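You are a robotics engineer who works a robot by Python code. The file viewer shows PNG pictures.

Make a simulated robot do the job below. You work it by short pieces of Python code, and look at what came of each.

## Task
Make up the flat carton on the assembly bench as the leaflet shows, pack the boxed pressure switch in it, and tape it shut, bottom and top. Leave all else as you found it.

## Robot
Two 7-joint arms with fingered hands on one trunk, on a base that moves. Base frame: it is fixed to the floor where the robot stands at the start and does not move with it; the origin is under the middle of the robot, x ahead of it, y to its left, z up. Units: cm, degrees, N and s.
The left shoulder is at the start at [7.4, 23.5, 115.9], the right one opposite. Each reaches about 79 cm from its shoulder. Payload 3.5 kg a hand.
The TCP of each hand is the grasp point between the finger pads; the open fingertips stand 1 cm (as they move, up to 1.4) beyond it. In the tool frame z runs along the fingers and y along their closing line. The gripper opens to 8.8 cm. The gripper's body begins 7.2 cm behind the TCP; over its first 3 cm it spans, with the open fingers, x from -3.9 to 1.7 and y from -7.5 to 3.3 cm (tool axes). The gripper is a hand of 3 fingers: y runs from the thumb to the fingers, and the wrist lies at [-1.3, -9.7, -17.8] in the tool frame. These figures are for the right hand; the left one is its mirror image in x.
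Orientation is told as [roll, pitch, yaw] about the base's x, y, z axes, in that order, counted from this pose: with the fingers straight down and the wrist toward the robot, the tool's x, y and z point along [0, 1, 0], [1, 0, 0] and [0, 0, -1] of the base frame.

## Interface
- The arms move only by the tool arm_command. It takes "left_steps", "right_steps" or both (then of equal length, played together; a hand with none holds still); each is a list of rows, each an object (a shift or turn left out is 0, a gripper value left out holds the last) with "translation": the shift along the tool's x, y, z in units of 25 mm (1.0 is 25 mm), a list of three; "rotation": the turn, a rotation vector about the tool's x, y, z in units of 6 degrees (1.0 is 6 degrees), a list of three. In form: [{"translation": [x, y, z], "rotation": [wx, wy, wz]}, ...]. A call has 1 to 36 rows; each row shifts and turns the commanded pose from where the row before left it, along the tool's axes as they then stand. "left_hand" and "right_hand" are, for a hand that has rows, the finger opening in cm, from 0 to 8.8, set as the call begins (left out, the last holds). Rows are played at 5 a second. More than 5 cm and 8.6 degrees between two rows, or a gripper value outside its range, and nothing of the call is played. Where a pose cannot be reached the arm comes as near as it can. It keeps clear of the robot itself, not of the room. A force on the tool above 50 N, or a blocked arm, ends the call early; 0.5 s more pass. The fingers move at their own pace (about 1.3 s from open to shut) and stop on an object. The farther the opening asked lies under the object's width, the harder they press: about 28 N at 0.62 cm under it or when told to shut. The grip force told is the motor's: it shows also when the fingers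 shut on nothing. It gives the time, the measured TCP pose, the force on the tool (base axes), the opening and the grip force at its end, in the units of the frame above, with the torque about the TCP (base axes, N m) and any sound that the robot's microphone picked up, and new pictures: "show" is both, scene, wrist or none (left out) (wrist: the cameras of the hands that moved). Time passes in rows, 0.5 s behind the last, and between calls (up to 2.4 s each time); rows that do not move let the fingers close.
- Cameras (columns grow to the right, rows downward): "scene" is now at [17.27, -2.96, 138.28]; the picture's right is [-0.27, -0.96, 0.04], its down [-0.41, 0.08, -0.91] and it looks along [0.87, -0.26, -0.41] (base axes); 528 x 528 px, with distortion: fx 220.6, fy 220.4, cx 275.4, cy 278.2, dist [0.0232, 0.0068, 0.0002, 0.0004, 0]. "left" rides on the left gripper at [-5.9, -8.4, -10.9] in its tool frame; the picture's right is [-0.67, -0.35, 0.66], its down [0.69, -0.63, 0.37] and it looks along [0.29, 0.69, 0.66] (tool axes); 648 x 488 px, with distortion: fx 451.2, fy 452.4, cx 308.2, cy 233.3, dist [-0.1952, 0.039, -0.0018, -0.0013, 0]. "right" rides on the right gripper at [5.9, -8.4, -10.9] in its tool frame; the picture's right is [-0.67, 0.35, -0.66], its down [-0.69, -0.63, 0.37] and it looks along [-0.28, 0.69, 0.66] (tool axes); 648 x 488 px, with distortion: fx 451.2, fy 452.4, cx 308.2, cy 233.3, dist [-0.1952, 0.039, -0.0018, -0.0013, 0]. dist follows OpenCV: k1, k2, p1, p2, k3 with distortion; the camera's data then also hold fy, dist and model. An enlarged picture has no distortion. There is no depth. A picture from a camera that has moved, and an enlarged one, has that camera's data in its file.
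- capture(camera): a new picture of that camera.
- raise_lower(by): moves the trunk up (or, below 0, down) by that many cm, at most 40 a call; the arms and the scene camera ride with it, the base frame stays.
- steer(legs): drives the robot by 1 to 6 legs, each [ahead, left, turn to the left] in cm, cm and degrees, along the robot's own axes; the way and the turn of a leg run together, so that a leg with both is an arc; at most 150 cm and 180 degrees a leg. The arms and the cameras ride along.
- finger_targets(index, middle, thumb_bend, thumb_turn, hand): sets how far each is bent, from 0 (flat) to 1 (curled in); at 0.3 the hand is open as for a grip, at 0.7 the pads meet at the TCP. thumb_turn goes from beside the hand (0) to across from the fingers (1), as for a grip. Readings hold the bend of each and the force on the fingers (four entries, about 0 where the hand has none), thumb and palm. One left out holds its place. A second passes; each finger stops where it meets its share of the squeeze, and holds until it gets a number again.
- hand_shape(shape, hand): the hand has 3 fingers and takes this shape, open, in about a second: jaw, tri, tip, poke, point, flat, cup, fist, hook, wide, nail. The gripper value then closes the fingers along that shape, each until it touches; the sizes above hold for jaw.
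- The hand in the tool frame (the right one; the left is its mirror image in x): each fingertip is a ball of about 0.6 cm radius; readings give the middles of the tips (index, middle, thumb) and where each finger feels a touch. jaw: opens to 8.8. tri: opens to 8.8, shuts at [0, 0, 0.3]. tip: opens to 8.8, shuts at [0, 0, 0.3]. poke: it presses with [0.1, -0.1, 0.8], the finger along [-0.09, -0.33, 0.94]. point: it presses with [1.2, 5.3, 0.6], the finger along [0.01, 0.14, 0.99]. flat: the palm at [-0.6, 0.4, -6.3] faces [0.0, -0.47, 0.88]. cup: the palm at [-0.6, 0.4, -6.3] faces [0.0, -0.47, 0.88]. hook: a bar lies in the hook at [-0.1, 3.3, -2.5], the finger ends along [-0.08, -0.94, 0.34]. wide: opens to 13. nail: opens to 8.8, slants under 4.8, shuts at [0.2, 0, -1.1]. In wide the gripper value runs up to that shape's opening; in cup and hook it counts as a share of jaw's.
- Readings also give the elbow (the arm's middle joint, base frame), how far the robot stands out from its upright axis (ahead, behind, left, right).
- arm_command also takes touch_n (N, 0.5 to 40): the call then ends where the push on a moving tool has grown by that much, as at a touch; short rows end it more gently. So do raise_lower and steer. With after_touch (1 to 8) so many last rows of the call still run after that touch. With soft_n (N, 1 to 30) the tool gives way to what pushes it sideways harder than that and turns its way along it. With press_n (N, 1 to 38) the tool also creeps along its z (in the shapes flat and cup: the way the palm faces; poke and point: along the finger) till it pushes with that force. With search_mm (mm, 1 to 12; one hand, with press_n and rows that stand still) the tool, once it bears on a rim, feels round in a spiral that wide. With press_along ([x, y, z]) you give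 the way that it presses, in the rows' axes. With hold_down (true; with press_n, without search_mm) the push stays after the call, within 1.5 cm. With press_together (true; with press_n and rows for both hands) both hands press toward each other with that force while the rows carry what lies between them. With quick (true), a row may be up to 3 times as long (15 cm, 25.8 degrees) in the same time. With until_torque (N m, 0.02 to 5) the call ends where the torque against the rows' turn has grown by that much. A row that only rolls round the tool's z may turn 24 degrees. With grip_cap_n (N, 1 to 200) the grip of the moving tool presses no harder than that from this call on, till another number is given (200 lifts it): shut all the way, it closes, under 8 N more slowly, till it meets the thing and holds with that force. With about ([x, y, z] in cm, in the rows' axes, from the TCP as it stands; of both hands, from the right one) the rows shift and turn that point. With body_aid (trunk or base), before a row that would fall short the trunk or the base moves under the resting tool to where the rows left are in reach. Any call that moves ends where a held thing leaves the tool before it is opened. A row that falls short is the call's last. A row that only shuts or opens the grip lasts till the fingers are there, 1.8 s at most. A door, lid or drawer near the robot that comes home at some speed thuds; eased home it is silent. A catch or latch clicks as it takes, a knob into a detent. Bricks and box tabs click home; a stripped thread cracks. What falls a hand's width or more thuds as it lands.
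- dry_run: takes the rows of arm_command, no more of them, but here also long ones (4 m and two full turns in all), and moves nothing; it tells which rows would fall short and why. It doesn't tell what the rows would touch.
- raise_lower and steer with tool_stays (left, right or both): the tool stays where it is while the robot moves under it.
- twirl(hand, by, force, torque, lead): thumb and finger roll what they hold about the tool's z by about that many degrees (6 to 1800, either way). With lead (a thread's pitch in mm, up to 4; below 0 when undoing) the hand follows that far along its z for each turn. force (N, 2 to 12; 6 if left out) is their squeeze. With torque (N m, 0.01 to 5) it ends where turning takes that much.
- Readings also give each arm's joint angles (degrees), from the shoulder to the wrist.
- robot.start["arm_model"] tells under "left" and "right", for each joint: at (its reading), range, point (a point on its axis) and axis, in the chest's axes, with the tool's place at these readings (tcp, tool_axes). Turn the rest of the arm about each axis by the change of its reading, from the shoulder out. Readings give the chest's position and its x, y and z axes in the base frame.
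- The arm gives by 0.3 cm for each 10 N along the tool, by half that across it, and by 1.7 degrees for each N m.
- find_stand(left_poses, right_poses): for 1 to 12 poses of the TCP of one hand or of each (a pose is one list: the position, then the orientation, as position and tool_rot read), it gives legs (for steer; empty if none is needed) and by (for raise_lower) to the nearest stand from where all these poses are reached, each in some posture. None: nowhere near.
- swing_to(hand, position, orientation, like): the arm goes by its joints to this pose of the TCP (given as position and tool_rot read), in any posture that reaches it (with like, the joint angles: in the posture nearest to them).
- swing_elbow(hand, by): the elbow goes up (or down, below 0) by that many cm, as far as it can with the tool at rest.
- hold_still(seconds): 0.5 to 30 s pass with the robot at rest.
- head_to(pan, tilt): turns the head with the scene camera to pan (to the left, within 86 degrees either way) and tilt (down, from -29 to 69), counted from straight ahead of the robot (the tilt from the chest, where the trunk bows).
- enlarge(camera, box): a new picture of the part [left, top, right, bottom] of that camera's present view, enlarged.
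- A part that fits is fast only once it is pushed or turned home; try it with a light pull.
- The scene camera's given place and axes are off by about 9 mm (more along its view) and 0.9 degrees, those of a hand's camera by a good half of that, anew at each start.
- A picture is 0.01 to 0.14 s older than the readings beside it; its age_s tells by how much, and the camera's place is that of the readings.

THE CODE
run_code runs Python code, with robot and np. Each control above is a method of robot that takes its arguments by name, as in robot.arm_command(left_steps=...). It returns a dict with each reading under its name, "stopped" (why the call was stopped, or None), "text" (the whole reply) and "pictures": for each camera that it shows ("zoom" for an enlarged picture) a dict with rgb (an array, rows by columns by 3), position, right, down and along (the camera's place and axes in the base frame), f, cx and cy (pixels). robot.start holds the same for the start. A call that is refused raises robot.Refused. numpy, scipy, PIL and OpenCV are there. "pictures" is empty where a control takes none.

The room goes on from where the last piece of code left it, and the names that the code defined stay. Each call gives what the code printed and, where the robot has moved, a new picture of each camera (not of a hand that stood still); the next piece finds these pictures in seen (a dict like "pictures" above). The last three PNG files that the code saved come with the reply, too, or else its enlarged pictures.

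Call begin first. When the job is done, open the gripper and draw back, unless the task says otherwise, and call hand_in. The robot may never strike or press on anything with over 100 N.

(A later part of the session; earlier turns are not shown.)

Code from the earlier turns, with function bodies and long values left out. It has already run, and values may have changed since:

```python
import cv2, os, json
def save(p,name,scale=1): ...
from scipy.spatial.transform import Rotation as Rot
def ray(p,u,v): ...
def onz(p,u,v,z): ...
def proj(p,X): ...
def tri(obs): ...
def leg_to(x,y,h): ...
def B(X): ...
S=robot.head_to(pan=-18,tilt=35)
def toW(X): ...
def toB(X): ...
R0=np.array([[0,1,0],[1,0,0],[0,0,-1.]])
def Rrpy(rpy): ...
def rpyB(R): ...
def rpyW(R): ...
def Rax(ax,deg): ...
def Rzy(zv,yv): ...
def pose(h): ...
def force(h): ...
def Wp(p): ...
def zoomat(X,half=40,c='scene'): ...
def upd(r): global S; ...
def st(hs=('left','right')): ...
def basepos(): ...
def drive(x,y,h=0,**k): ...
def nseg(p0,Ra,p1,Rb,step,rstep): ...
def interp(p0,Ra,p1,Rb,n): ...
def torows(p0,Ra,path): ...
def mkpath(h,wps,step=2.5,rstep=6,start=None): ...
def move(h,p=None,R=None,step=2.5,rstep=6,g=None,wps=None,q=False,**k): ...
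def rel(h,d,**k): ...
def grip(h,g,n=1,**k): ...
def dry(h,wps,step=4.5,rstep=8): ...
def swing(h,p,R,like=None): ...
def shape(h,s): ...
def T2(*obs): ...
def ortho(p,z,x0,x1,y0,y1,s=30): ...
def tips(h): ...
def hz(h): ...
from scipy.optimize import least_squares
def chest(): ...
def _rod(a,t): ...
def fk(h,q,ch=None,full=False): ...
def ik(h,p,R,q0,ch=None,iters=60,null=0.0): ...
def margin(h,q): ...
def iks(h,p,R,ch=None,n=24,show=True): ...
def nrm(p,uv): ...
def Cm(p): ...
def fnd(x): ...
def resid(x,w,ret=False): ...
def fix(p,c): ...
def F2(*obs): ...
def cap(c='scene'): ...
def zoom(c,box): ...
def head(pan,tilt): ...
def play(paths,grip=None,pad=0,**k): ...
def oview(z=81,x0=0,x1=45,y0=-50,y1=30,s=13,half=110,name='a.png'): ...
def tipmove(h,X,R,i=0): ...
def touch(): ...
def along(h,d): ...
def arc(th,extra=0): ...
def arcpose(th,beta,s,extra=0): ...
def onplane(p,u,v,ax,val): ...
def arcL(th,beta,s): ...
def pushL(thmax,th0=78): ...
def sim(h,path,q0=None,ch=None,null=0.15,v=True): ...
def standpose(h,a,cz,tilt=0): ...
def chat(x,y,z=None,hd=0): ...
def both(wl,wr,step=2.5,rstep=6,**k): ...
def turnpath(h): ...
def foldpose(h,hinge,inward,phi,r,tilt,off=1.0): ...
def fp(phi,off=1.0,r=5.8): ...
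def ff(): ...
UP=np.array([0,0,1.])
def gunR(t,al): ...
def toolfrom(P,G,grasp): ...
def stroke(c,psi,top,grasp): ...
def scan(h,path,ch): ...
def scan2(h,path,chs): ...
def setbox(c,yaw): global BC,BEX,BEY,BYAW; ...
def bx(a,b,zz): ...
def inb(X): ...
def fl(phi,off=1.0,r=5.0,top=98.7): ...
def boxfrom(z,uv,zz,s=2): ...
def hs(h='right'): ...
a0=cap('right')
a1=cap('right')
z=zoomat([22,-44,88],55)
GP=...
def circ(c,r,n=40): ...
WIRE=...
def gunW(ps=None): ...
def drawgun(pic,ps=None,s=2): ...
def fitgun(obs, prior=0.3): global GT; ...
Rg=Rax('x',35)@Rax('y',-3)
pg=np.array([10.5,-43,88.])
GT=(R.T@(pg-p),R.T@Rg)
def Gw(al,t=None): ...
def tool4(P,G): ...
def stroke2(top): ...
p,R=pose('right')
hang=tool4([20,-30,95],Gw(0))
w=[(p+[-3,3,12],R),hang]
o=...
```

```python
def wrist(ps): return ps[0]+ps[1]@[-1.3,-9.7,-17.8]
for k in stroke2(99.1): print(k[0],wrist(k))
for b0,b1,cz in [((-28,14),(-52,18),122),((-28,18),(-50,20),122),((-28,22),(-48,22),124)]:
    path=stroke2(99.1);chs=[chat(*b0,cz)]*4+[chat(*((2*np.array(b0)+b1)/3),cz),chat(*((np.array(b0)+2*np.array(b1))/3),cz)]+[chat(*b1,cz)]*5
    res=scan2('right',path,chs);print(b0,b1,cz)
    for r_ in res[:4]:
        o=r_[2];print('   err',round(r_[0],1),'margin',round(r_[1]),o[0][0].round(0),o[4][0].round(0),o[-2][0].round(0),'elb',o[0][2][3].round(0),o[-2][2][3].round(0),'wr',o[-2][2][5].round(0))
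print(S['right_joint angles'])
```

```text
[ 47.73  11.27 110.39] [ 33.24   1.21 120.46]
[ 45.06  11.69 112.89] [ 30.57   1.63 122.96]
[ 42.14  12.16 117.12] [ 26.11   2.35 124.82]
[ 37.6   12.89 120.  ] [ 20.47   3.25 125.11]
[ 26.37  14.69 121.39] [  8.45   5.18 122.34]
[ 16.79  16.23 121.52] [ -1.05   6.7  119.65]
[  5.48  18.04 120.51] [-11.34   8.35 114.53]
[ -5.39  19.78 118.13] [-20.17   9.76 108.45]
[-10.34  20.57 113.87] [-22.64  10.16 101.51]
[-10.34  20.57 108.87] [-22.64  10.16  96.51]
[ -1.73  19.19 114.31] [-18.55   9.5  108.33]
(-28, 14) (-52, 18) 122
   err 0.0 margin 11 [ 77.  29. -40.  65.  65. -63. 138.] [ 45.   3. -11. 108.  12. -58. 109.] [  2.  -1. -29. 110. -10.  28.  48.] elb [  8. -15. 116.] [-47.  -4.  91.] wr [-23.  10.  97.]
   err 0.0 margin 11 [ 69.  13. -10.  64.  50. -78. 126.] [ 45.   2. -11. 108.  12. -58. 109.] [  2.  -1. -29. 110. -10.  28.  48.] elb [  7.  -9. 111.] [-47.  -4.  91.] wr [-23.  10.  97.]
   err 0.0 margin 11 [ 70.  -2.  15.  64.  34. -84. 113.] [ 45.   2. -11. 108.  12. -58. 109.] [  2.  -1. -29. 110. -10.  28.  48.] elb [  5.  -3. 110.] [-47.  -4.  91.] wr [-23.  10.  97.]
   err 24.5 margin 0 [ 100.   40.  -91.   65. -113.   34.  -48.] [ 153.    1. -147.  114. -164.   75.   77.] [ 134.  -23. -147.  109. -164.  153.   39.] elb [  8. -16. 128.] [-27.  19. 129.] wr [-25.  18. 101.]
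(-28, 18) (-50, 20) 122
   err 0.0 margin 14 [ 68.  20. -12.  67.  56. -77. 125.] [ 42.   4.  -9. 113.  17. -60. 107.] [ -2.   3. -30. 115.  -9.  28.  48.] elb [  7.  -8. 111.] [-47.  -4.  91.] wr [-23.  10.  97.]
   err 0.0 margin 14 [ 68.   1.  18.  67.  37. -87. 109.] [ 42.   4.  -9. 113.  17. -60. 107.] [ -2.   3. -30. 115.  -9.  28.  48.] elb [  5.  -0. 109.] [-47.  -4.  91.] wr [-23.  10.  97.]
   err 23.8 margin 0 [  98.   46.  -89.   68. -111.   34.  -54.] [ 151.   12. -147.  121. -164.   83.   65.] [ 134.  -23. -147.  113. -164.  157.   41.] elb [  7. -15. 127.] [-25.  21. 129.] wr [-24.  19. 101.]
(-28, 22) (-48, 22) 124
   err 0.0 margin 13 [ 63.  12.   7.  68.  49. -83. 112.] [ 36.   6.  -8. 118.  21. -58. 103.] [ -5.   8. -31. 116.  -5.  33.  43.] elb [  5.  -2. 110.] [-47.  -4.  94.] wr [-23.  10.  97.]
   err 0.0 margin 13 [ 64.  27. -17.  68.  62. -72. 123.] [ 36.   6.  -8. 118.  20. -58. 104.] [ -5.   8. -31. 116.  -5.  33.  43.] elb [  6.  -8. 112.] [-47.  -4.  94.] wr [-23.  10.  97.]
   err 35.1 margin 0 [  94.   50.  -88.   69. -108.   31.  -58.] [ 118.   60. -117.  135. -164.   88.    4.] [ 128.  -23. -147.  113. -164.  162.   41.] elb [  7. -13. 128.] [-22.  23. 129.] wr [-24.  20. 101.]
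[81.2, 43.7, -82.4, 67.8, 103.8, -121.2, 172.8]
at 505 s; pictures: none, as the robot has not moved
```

```python
p,R=pose('right')
w=[(p+[-1,2,6],Rax('z',15)@R),(np.array([24,-33,100]),Rax('z',55)@R),(np.array([24,-28,106]),Rax('z',95)@R)]
hang=tool4([28,-25,92],Gw(0));w.append(hang)
pa=mkpath('right',w,3,8)
o=sim('right',pa);print([x[0].round(0) for x in o[::5]])
print(np.array([gunW(k)[0] for k in pa[::2]]).round(0).tolist())
rows=torows(*pose('right'),mkpath('right',w,5,12));print(len(rows));print(robot.dry_run(right_steps=rows)['text'])
```

```text
right worst err 0.01 min margin 3 end q [ 45.  15. -10. 110.  33. -73. 121.] elbow [ -1. -42.  95.]
[array([  86.,   46.,  -88.,   72.,  105., -117.,  169.]), array([  99.,   57.,  -93.,  102.,  100., -107.,  152.]), array([ 95.,  64., -77., 114.,  92., -96., 114.]), array([ 85.,  66., -62., 113.,  84., -77., 103.]), array([ 62.,  55., -37., 113.,  60., -70., 126.])]
[[9.0, -44.0, 92.0], [9.0, -46.0, 96.0], [9.0, -49.0, 98.0], [10.0, -50.0, 101.0], [14.0, -51.0, 104.0], [20.0, -51.0, 106.0], [26.0, -50.0, 109.0], [25.0, -48.0, 105.0], [24.0, -46.0, 101.0], [24.0, -42.0, 97.0], [25.0, -37.0, 95.0], [26.0, -31.0, 93.0], [28.0, -25.0, 92.0]]
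18
every row is in reach
right fingertips at the last pose, as now bent (base frame): [[232.9, -55.3, 113.9], [232.7, -55.4, 112.7], [235.9, -54.2, 115.6]]
at 505 s; pictures: scene
```

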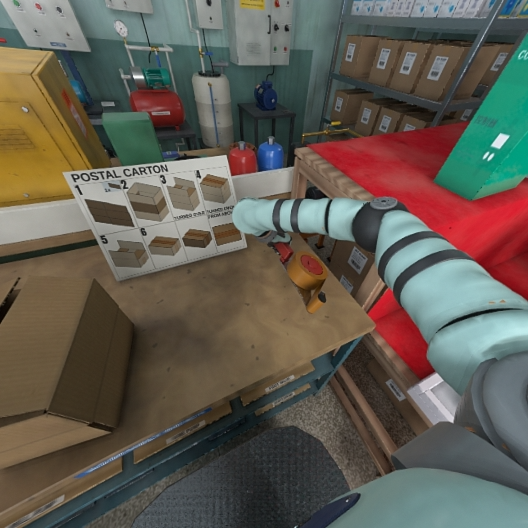

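```python
move('right',wps=w,step=1.5,rstep=4,pad=4);hs();print(S['right_joint angles'])
head(-10,35)
z=zoomat([27,-25,102],70);save(drawgun(z),'a.png')
```

```text
right p [ 32.95 -20.98 112.6 ] rpy [ 80.    3.4 -33.4] F [ 0.29  0.22 -4.3 ] M [ 0.17 -0.07  0.03] w 2.48 gf 80.2 elb [  1. -52. 102.]
bend [0.91, 0.91, 0.89, 0.71] ff [25.9, 13.6, 0.0, 0.0, 54.3, 67.6] tips [[0.38, -1.19, -3.47], [-0.74, -1.5, -3.38], [3.1, 1.54, -2.35]] ['right_touch: [[0.91, 1.83, -6.22], [-0.8, -1.41, -3.73], [2.0, -1.49, -4.13]]'] gf 80.2
[52.9, 38.8, -30.0, 112.0, 32.0, -66.6, 148.8]
at 518 s; pictures: scene, right, a.png
```

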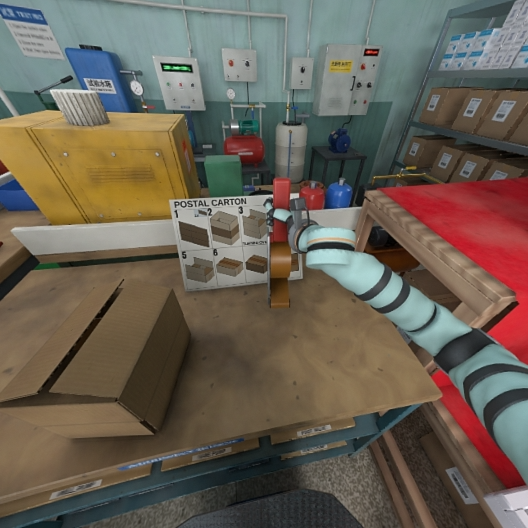

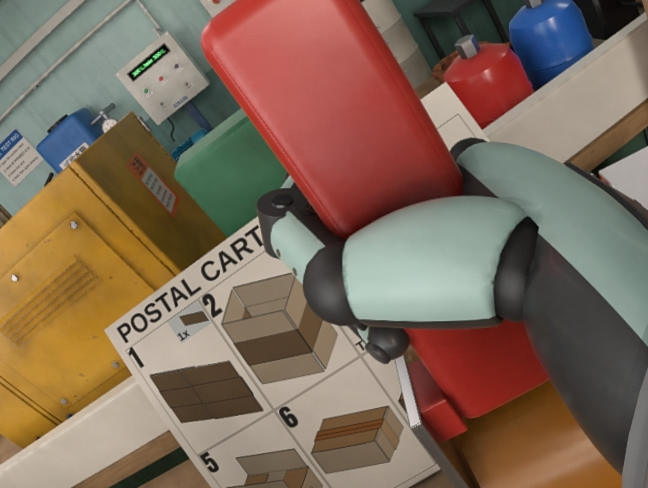

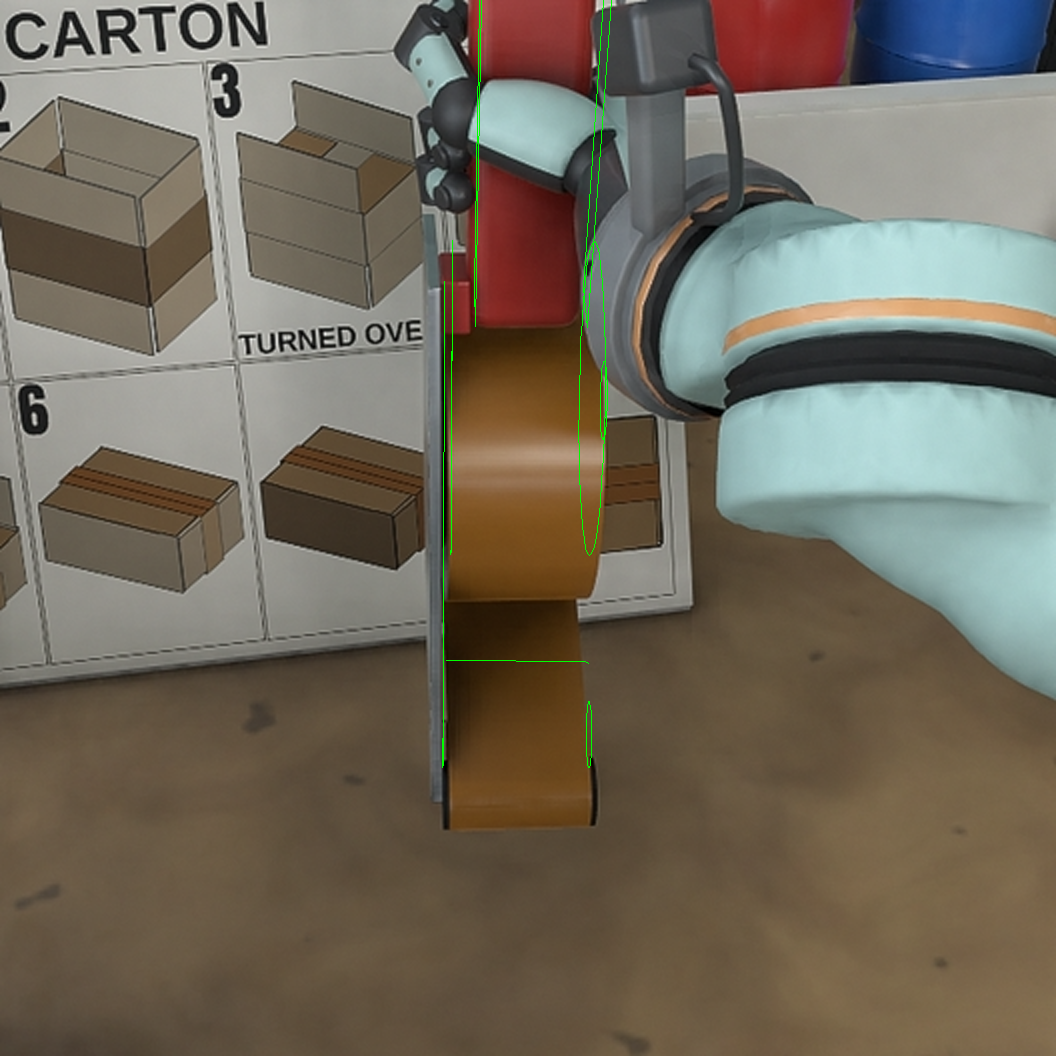

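```python
upd(robot.raise_lower(by=8))
rel('right',[-6,-6,7],step=1.5,q=True)
drive(-34,14,0)
st();hs();print(gunW()[0],S['right_joint angles'],S['left_joint angles'])
head(-8,35)
pg=gunW()[0]
z=zoomat(pg+[2,0,8],70);save(drawgun(z),'a.png')
```

```text
base [-33.88  13.66   0.5 ] None
left p [ -3.2   50.05 115.87] rpy [  0.2  -0.2 -39.7] F [-0.12  0.25 -0.1 ] M [ 0.    0.01 -0.02] w 8.57 gf 0.0 elb [-35.  68. 124.]
right p [ 21.29   1.61 127.92] rpy [ 80.    3.1 -32.7] F [-0.13 -0.06 -4.5 ] M [ 0.17 -0.06  0.  ] w 2.51 gf 77.8 elb [ -8. -16. 105.]
bend [0.91, 0.91, 0.89, 0.71] ff [25.6, 12.4, 0.0, 0.0, 52.7, 63.9] tips [[0.38, -1.19, -3.47], [-0.74, -1.5, -3.38], [3.22, 1.58, -2.38]] ['right_touch: [[0.92, 1.97, -6.16], [-0.87, -1.36, -3.78], [2.16, -1.49, -4.16]]'] gf 77.8
[ 16.32  -2.58 107.13] [44.1, 17.0, 1.6, 121.2, 50.3, -93.0, 122.9] [-26.1, 85.0, 49.2, 128.4, 132.2, -84.9, 14.7]
at 525 s; pictures: scene, right, left, a.png
```

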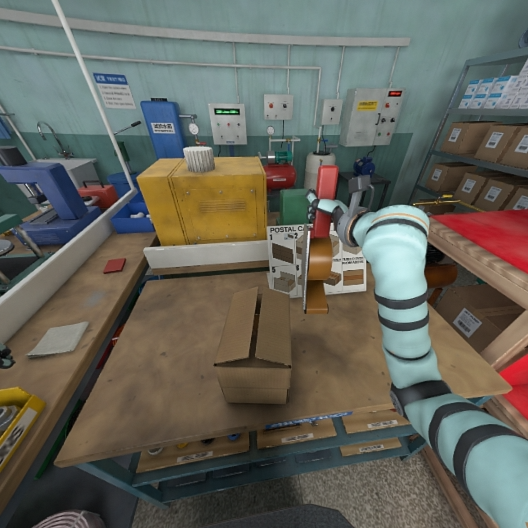

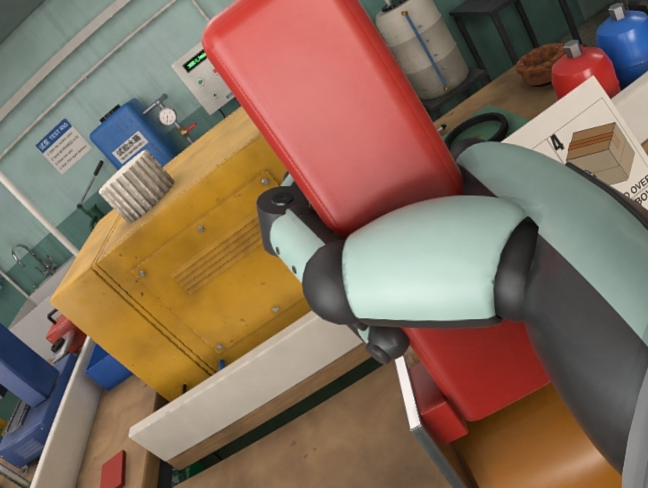

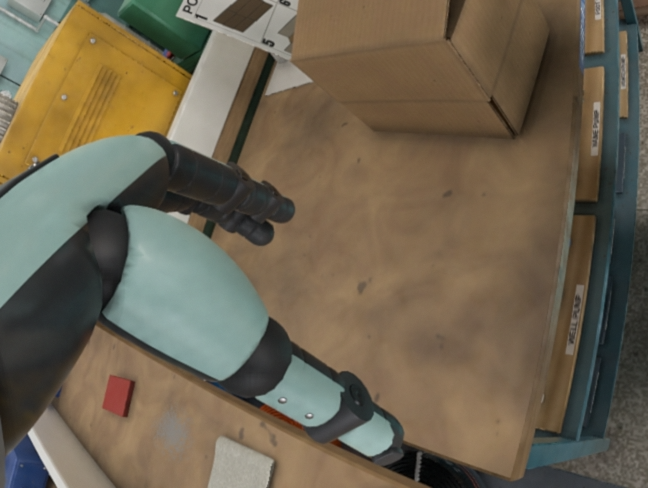

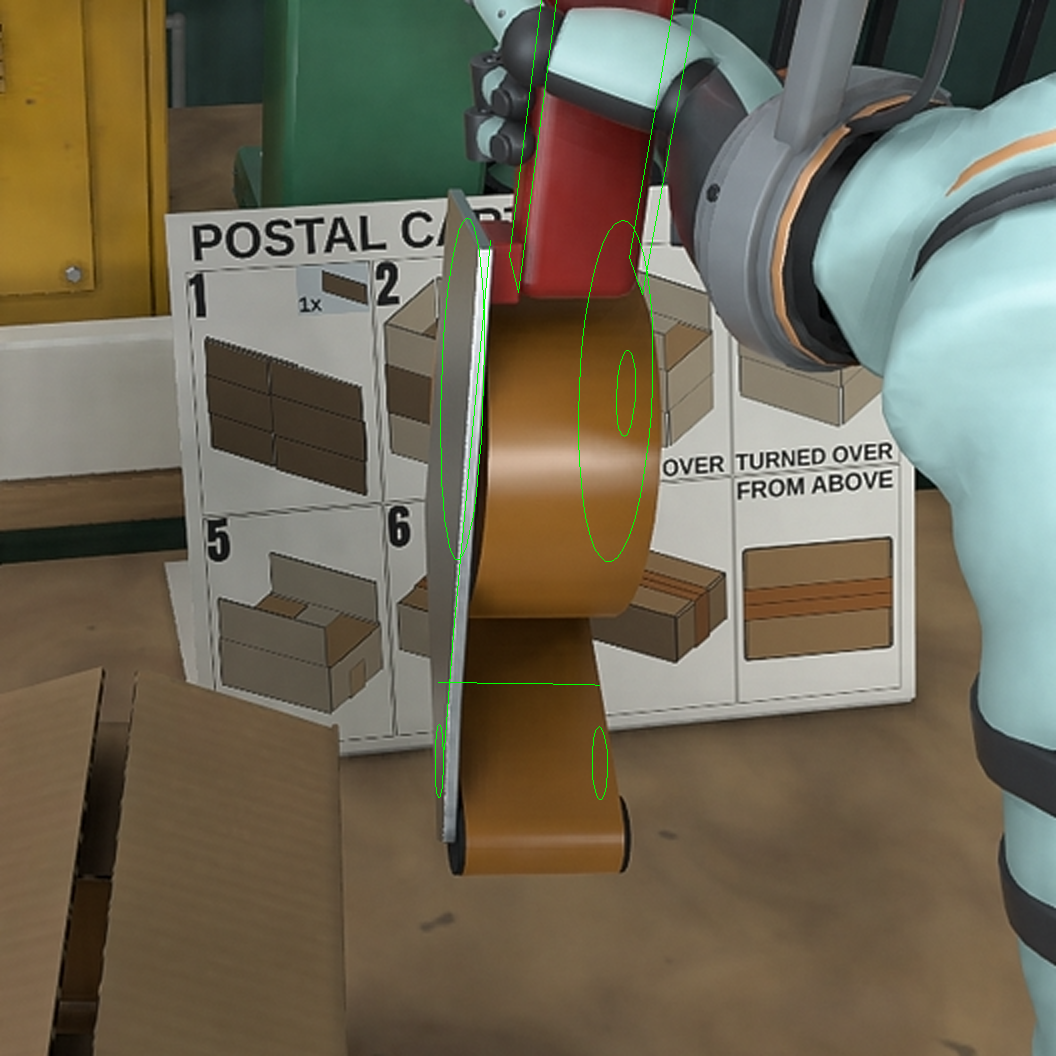

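```python
z0=z;ps0=pose('right')
move('left',wps=[([8,42,118],Rax('z',-70)@R0),([20,28,118],Rax('x',-32)@Rax('z',-90)@R0)],pad=3);print(S['left_joint angles'])
zl=zoomat(pg+[2,0,8],200,'left');save(drawgun(zl),'a.png')
p,R=pose('right');c=p.copy()
move('right',p+[2,0,0],Rax('z',-35)@R,rstep=4,pad=3);ps1=pose('right')
z1=zoomat(gunW()[0]+[2,0,8],70);save(drawgun(z1),'b.png')
```

```text
left p [ 19.95  28.13 118.17] rpy [ -0.1 -31.9 -89.6] F [-0.07 -0.51  1.1 ] M [-0.01 -0.02  0.06] w 8.57 gf 0.1 elb [ -4.  49. 115.]
[59.1, 33.9, -6.1, 70.3, 140.6, -111.9, -17.8]
right p [ 23.44   1.26 127.79] rpy [ 80.1   3.3 -68. ] F [-0.22 -0.35 -3.7 ] M [ 0.04 -0.16 -0.03] w 2.56 gf 74.4 elb [ -6.  -9. 107.]
at 531 s; pictures: scene, right, left, a.png, b.png
```

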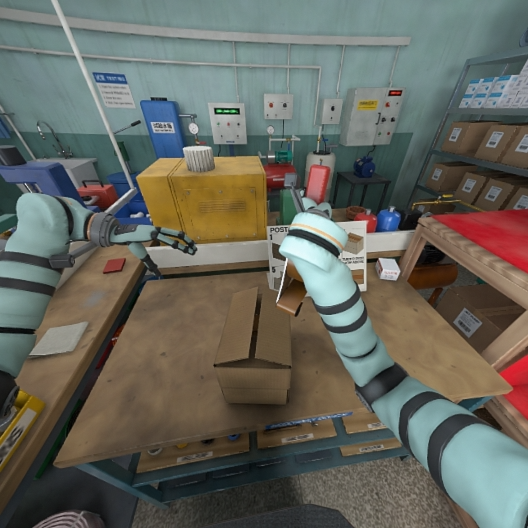

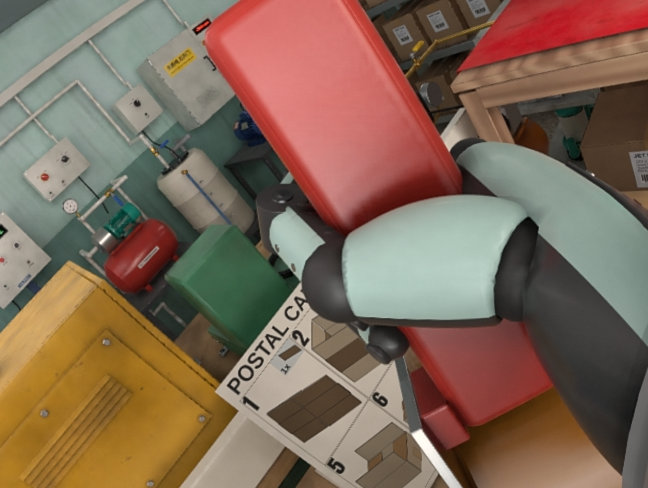

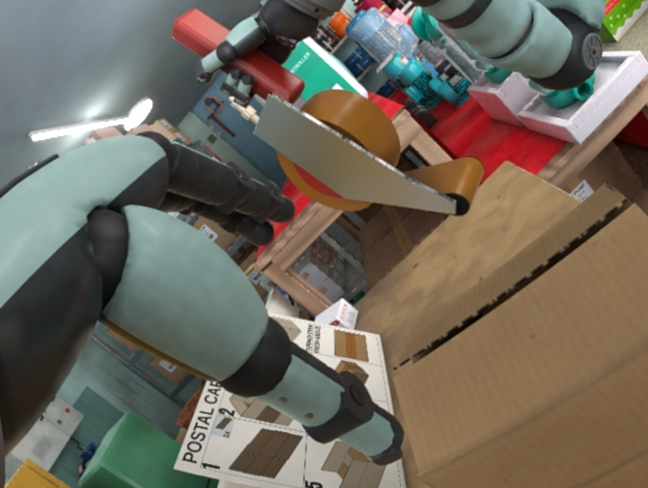

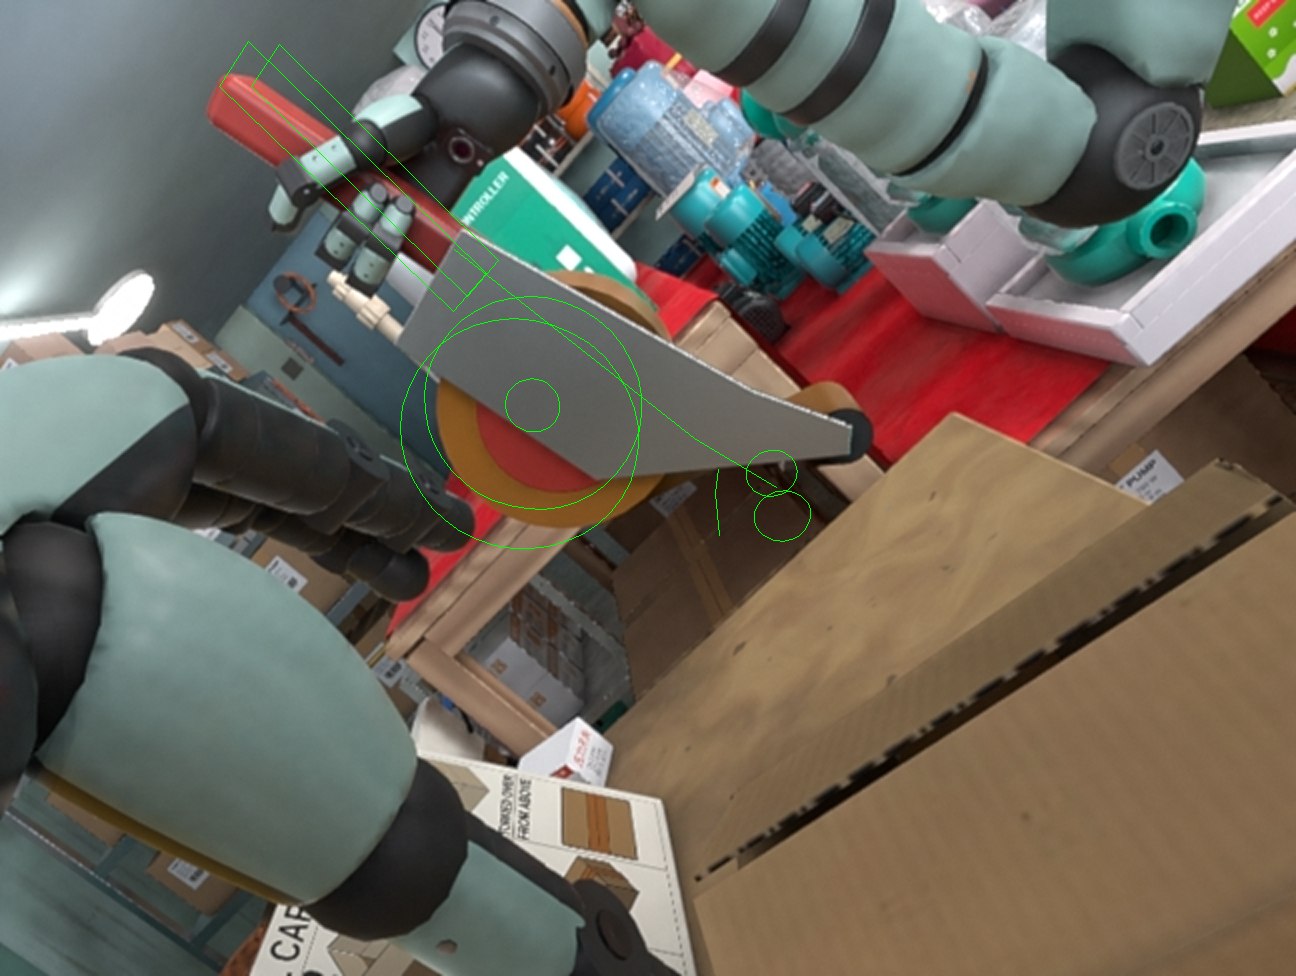

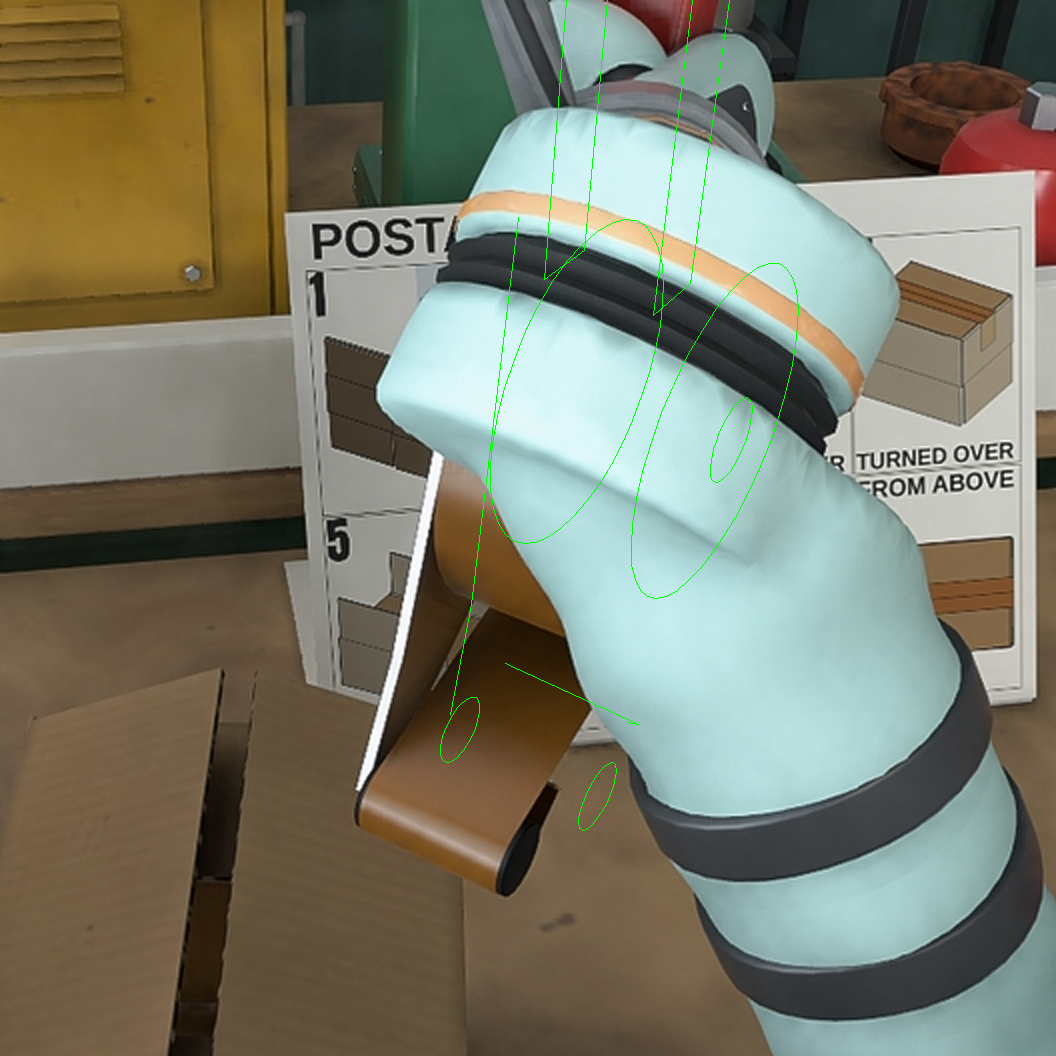

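```python
move('right',ps0[0],ps0[1],rstep=4,pad=3)
ims=[]
for i in range(4):
    ims.append(zoom('right',[380,330,580,480])['rgb']);hs()
    upd(robot.hold_still(seconds=6))
save(np.vstack([np.hstack(ims[:2]),np.hstack(ims[2:])]),'a.png')
```

```text
right p [ 21.43   1.2  127.76] rpy [ 80.    3.2 -32.6] F [ 0.6  -0.42 -5.  ] M [ 0.19 -0.13  0.  ] w 2.61 gf 73.5 elb [ -8. -20. 106.]
bend [0.91, 0.91, 0.89, 0.69] ff [29.3, 10.4, 0.0, 0.1, 50.6, 56.0] tips [[0.39, -1.26, -3.5], [-0.74, -1.5, -3.38], [3.25, 1.5, -2.5]] ['right_touch: [[0.91, 1.89, -6.0], [-0.87, -1.3, -3.75], [2.11, -1.5, -4.31]]'] gf 73.5
bend [0.91, 0.91, 0.89, 0.69] ff [29.4, 10.3, 0.0, 0.0, 50.7, 55.9] tips [[0.39, -1.26, -3.5], [-0.74, -1.5, -3.38], [3.25, 1.5, -2.5]] ['right_touch: [[0.9, 1.87, -6.06], [-0.88, -1.31, -3.63], [2.04, -1.45, -4.3]]'] gf 73.7
bend [0.91, 0.91, 0.89, 0.69] ff [29.5, 10.3, 0.0, 0.1, 50.5, 55.9] tips [[0.39, -1.26, -3.5], [-0.74, -1.5, -3.38], [3.25, 1.5, -2.5]] ['right_touch: [[0.94, 1.95, -6.17], [-0.78, -1.31, -3.74], [2.08, -1.39, -4.31]]'] gf 73.3
bend [0.91, 0.91, 0.89, 0.69] ff [29.4, 10.3, 0.0, 0.0, 50.6, 56.0] tips [[0.39, -1.26, -3.5], [-0.74, -1.5, -3.38], [3.25, 1.5, -2.5]] ['right_touch: [[0.9, 1.89, -6.03], [-0.83, -1.24, -3.73], [2.06, -1.48, -4.3]]'] gf 72.8
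at 558 s; pictures: scene, right, a.png
```

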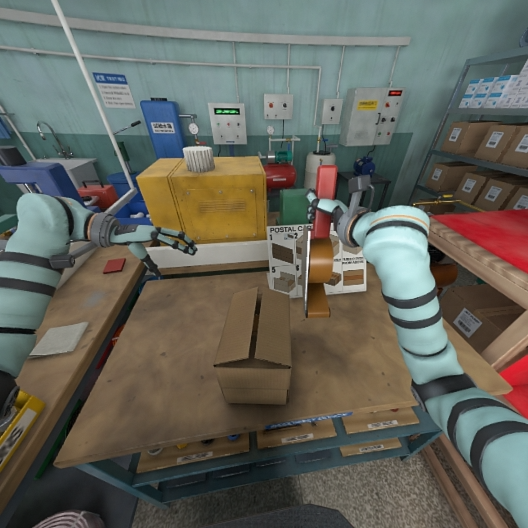

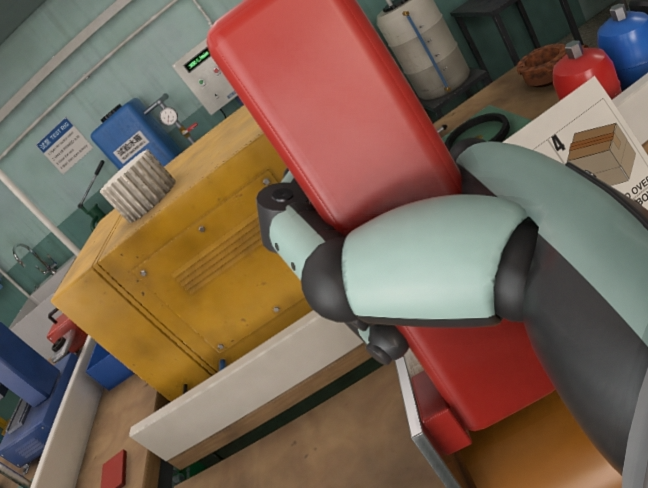

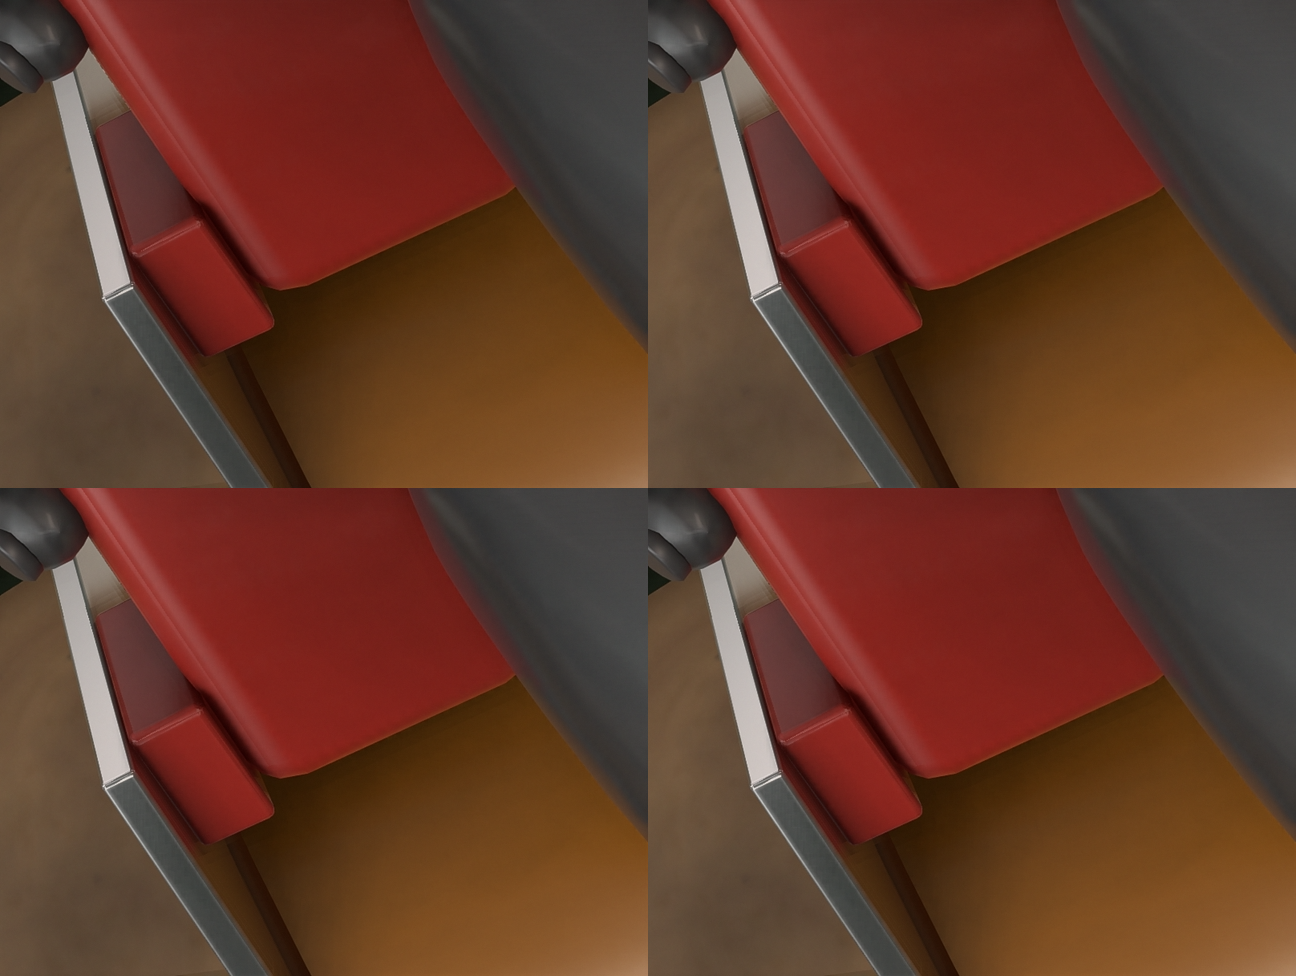

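```python
GP['plateo']=[18.09,-1.40,-2.95]
fitgun([(z0,ps0,dict(roller=(625,834),rollerb=(457,838),plate=(493,249),plateo=(479,249)),2),(zl,ps0,dict(plateo=(465,233),rollerb=(848,434),roller=(826,405)),2)],0.02)
pg,Rg=gunW(ps0)
def onpl(pic,u,v,pt,n):
    o,d=ray(pic,u,v);return o+d*((pt-o)@n)/(d@n)
for uv in [(465,233),(397,344),(601,479),(851,456),(852,428),(757,393)]:
    print(Rg.T@(onpl(zl,uv[0]/2-.25,uv[1]/2-.25,pg-2.95*Rg[:,2],Rg[:,2])-pg))
def gunviews(half=(60,130)):
    global VS,VL,VR,VP
    VP=pose('right');pg,Rg=gunW();c=pg+Rg@[8,-2,0]
    VS=zoomat(c,half[0]);VL=zoomat(c,half[1],'left');VR=zoom('right',[380,330,580,480])
    save(drawgun(VS),'a.png');save(drawgun(VL),'b.png');save(drawgun(VR,s=1),'c.png')
gunviews()
```

```text
res [ 0.8  0.7 -0.3  1.3 -0.6 -0.4  0.6 -0.3 -1.5 -0.9  0.4  1.3 -0.5  0.6] shift [ 0.23 -3.79 -1.9 ] [  4.02  -0.06 -11.19]
GT [-21.39  -4.58  -4.39] 
 [[ 0.99  0.06 -0.13]
 [ 0.11 -0.87  0.47]
 [-0.09 -0.48 -0.87]]
[17.95 -1.4  -2.95]
[18.22 -6.77 -2.95]
[ 7.74 -7.11 -2.95]
[-0.5  -0.58 -2.95]
[ 0.22  0.39 -2.95]
[ 4.37 -0.49 -2.95]
at 558 s; pictures: a.png, b.png, c.png
```

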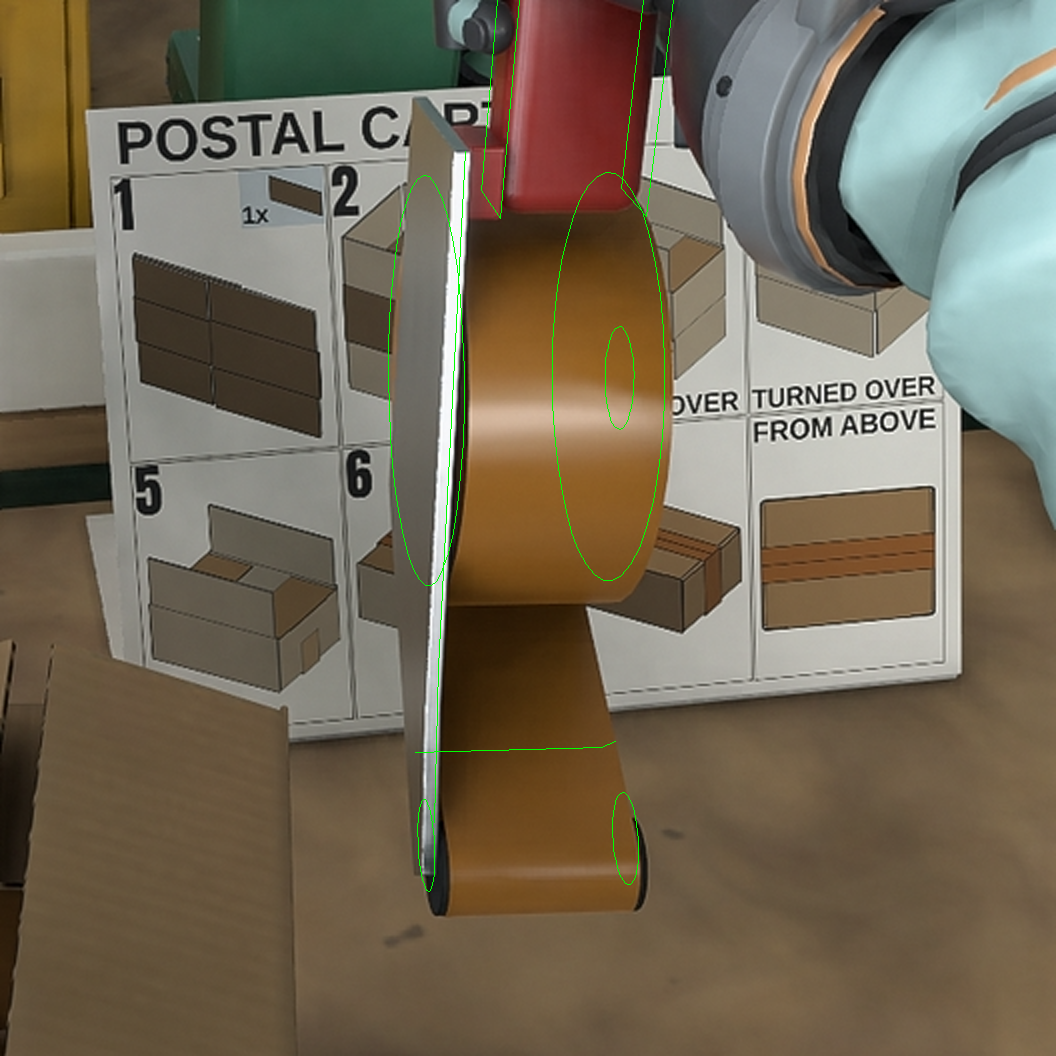

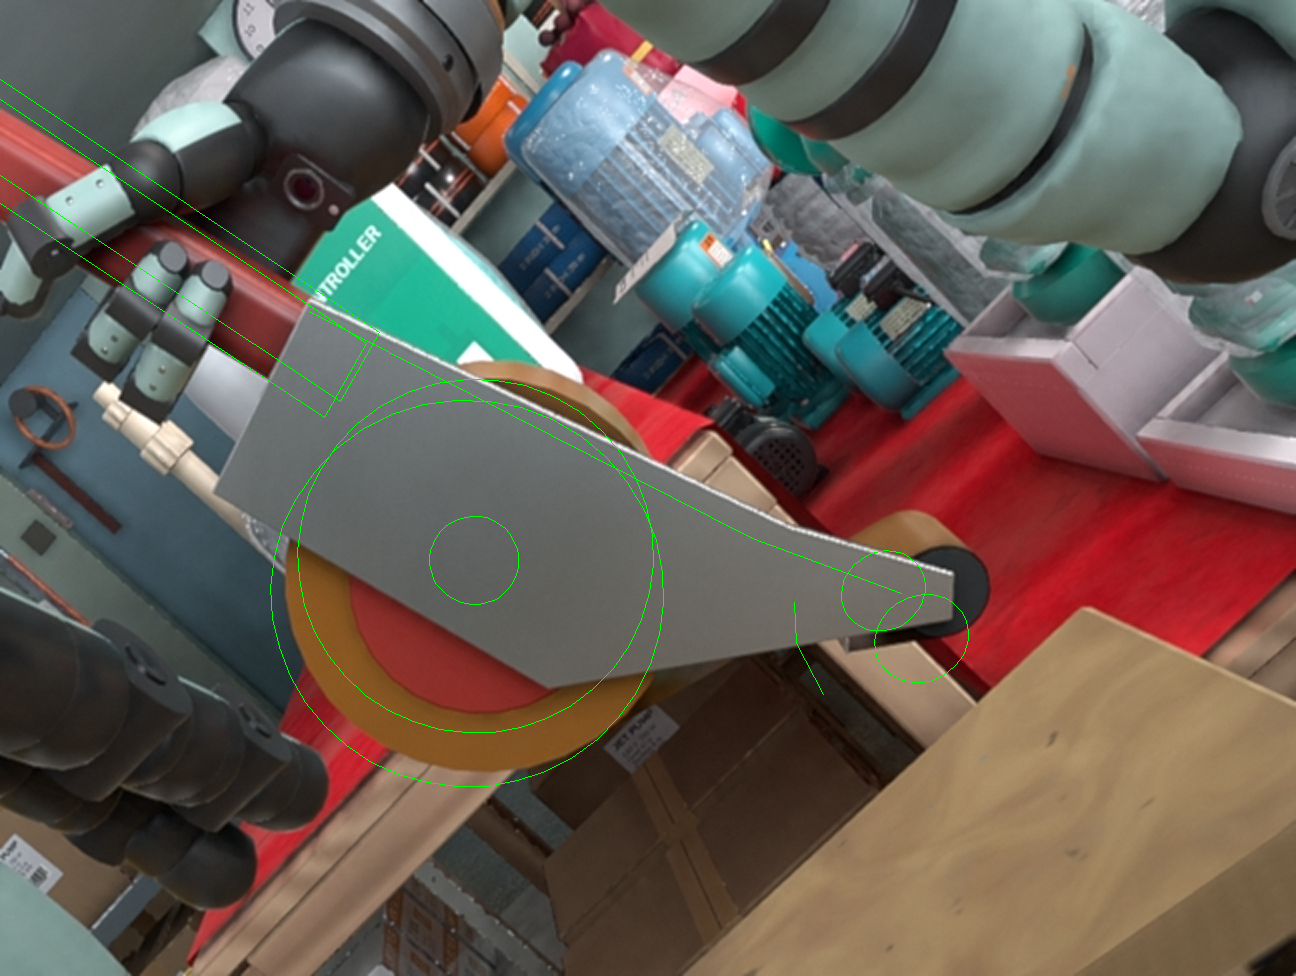

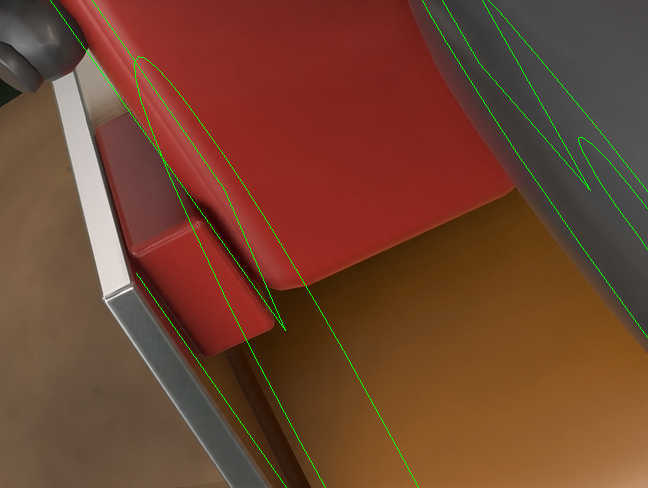

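```python
GP['pB']=[18.3,-6.8,-2.95];GP['pC']=[7.8,-7.15,-2.95]
fitgun([(VS,VP,dict(roller=(641,862),rollerb=(438,867),plate=(470,152),plateo=(453,152),pB=(415,98)),2),(VL,VP,dict(plateo=(314,300),pB=(216,491),pC=(553,688),rollerb=(942,591),roller=(903,551)),2),(VR,VP,dict(plate=(133,286),plateo=(105,299)),1)],0.02)
WIRE[-1]=np.array([GP['plateo'],GP['pB'],GP['pC'],[-.5,-.58,-2.95],[.22,.39,-2.95],[4.4,-.45,-2.95],GP['plateo']])
move('right',*tool4([20,2,107],Gw(0)),rstep=3,step=1.5,pad=2)
pg,Rg=gunW()
X=pg+Rg@[4.0,0,-2.8];print(X)
shape('left','point')
RT=Rzy(-BEY*np.cos(.5)-UP*np.sin(.5),UP)
pL=tipmove('left',X-BEX*3.0-BEY*.6,RT)
move('left',wps=[(pL+BEY*8,RT),(pL,RT)],step=1.5,pad=2);print(tips('left'))
gunviews((60,170))
```

```text
res [ 0.7 -0.6 -0.1  0.6 -2.6 -0.4 -1.  -0.3 -1.6 -0.9 -2.5  1.2 -1.8 -1.  -1.7 -1.2  2.2  1.5  0.9 -1.2 -0.2  0.2  1.7 -0.1] shift [ 0.27 -1.08 -0.71] [-0.43  0.44 -3.39]
GT [-21.12  -5.66  -5.11] 
 [[ 0.99  0.12 -0.12]
 [ 0.16 -0.87  0.47]
 [-0.05 -0.48 -0.87]]
right p [ 25.59   5.59 128.47] rpy [ 87.2  -8.8 -37.4] F [ 0.76 -0.26 -4.2 ] M [ 0.16 -0.06 -0.02] w 2.58 gf 73.0 elb [ -8. -15. 105.]
[ 20.42   4.92 111.02]
left p [ 18.79   7.12 106.65] rpy [  0.1 -61.4 -99.3] F [ 1.43  0.46 -0.1 ] M [-0.02 -0.03  0.02] w 0.03 gf 0.0 elb [ -5.  34. 108.]
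[[ 17.29   4.88 110.88]
 [ 20.31  11.44 108.39]
 [ 17.36   8.15 110.04]]
at 567 s; pictures: scene, right, left, a.png, b.png, c.png
```

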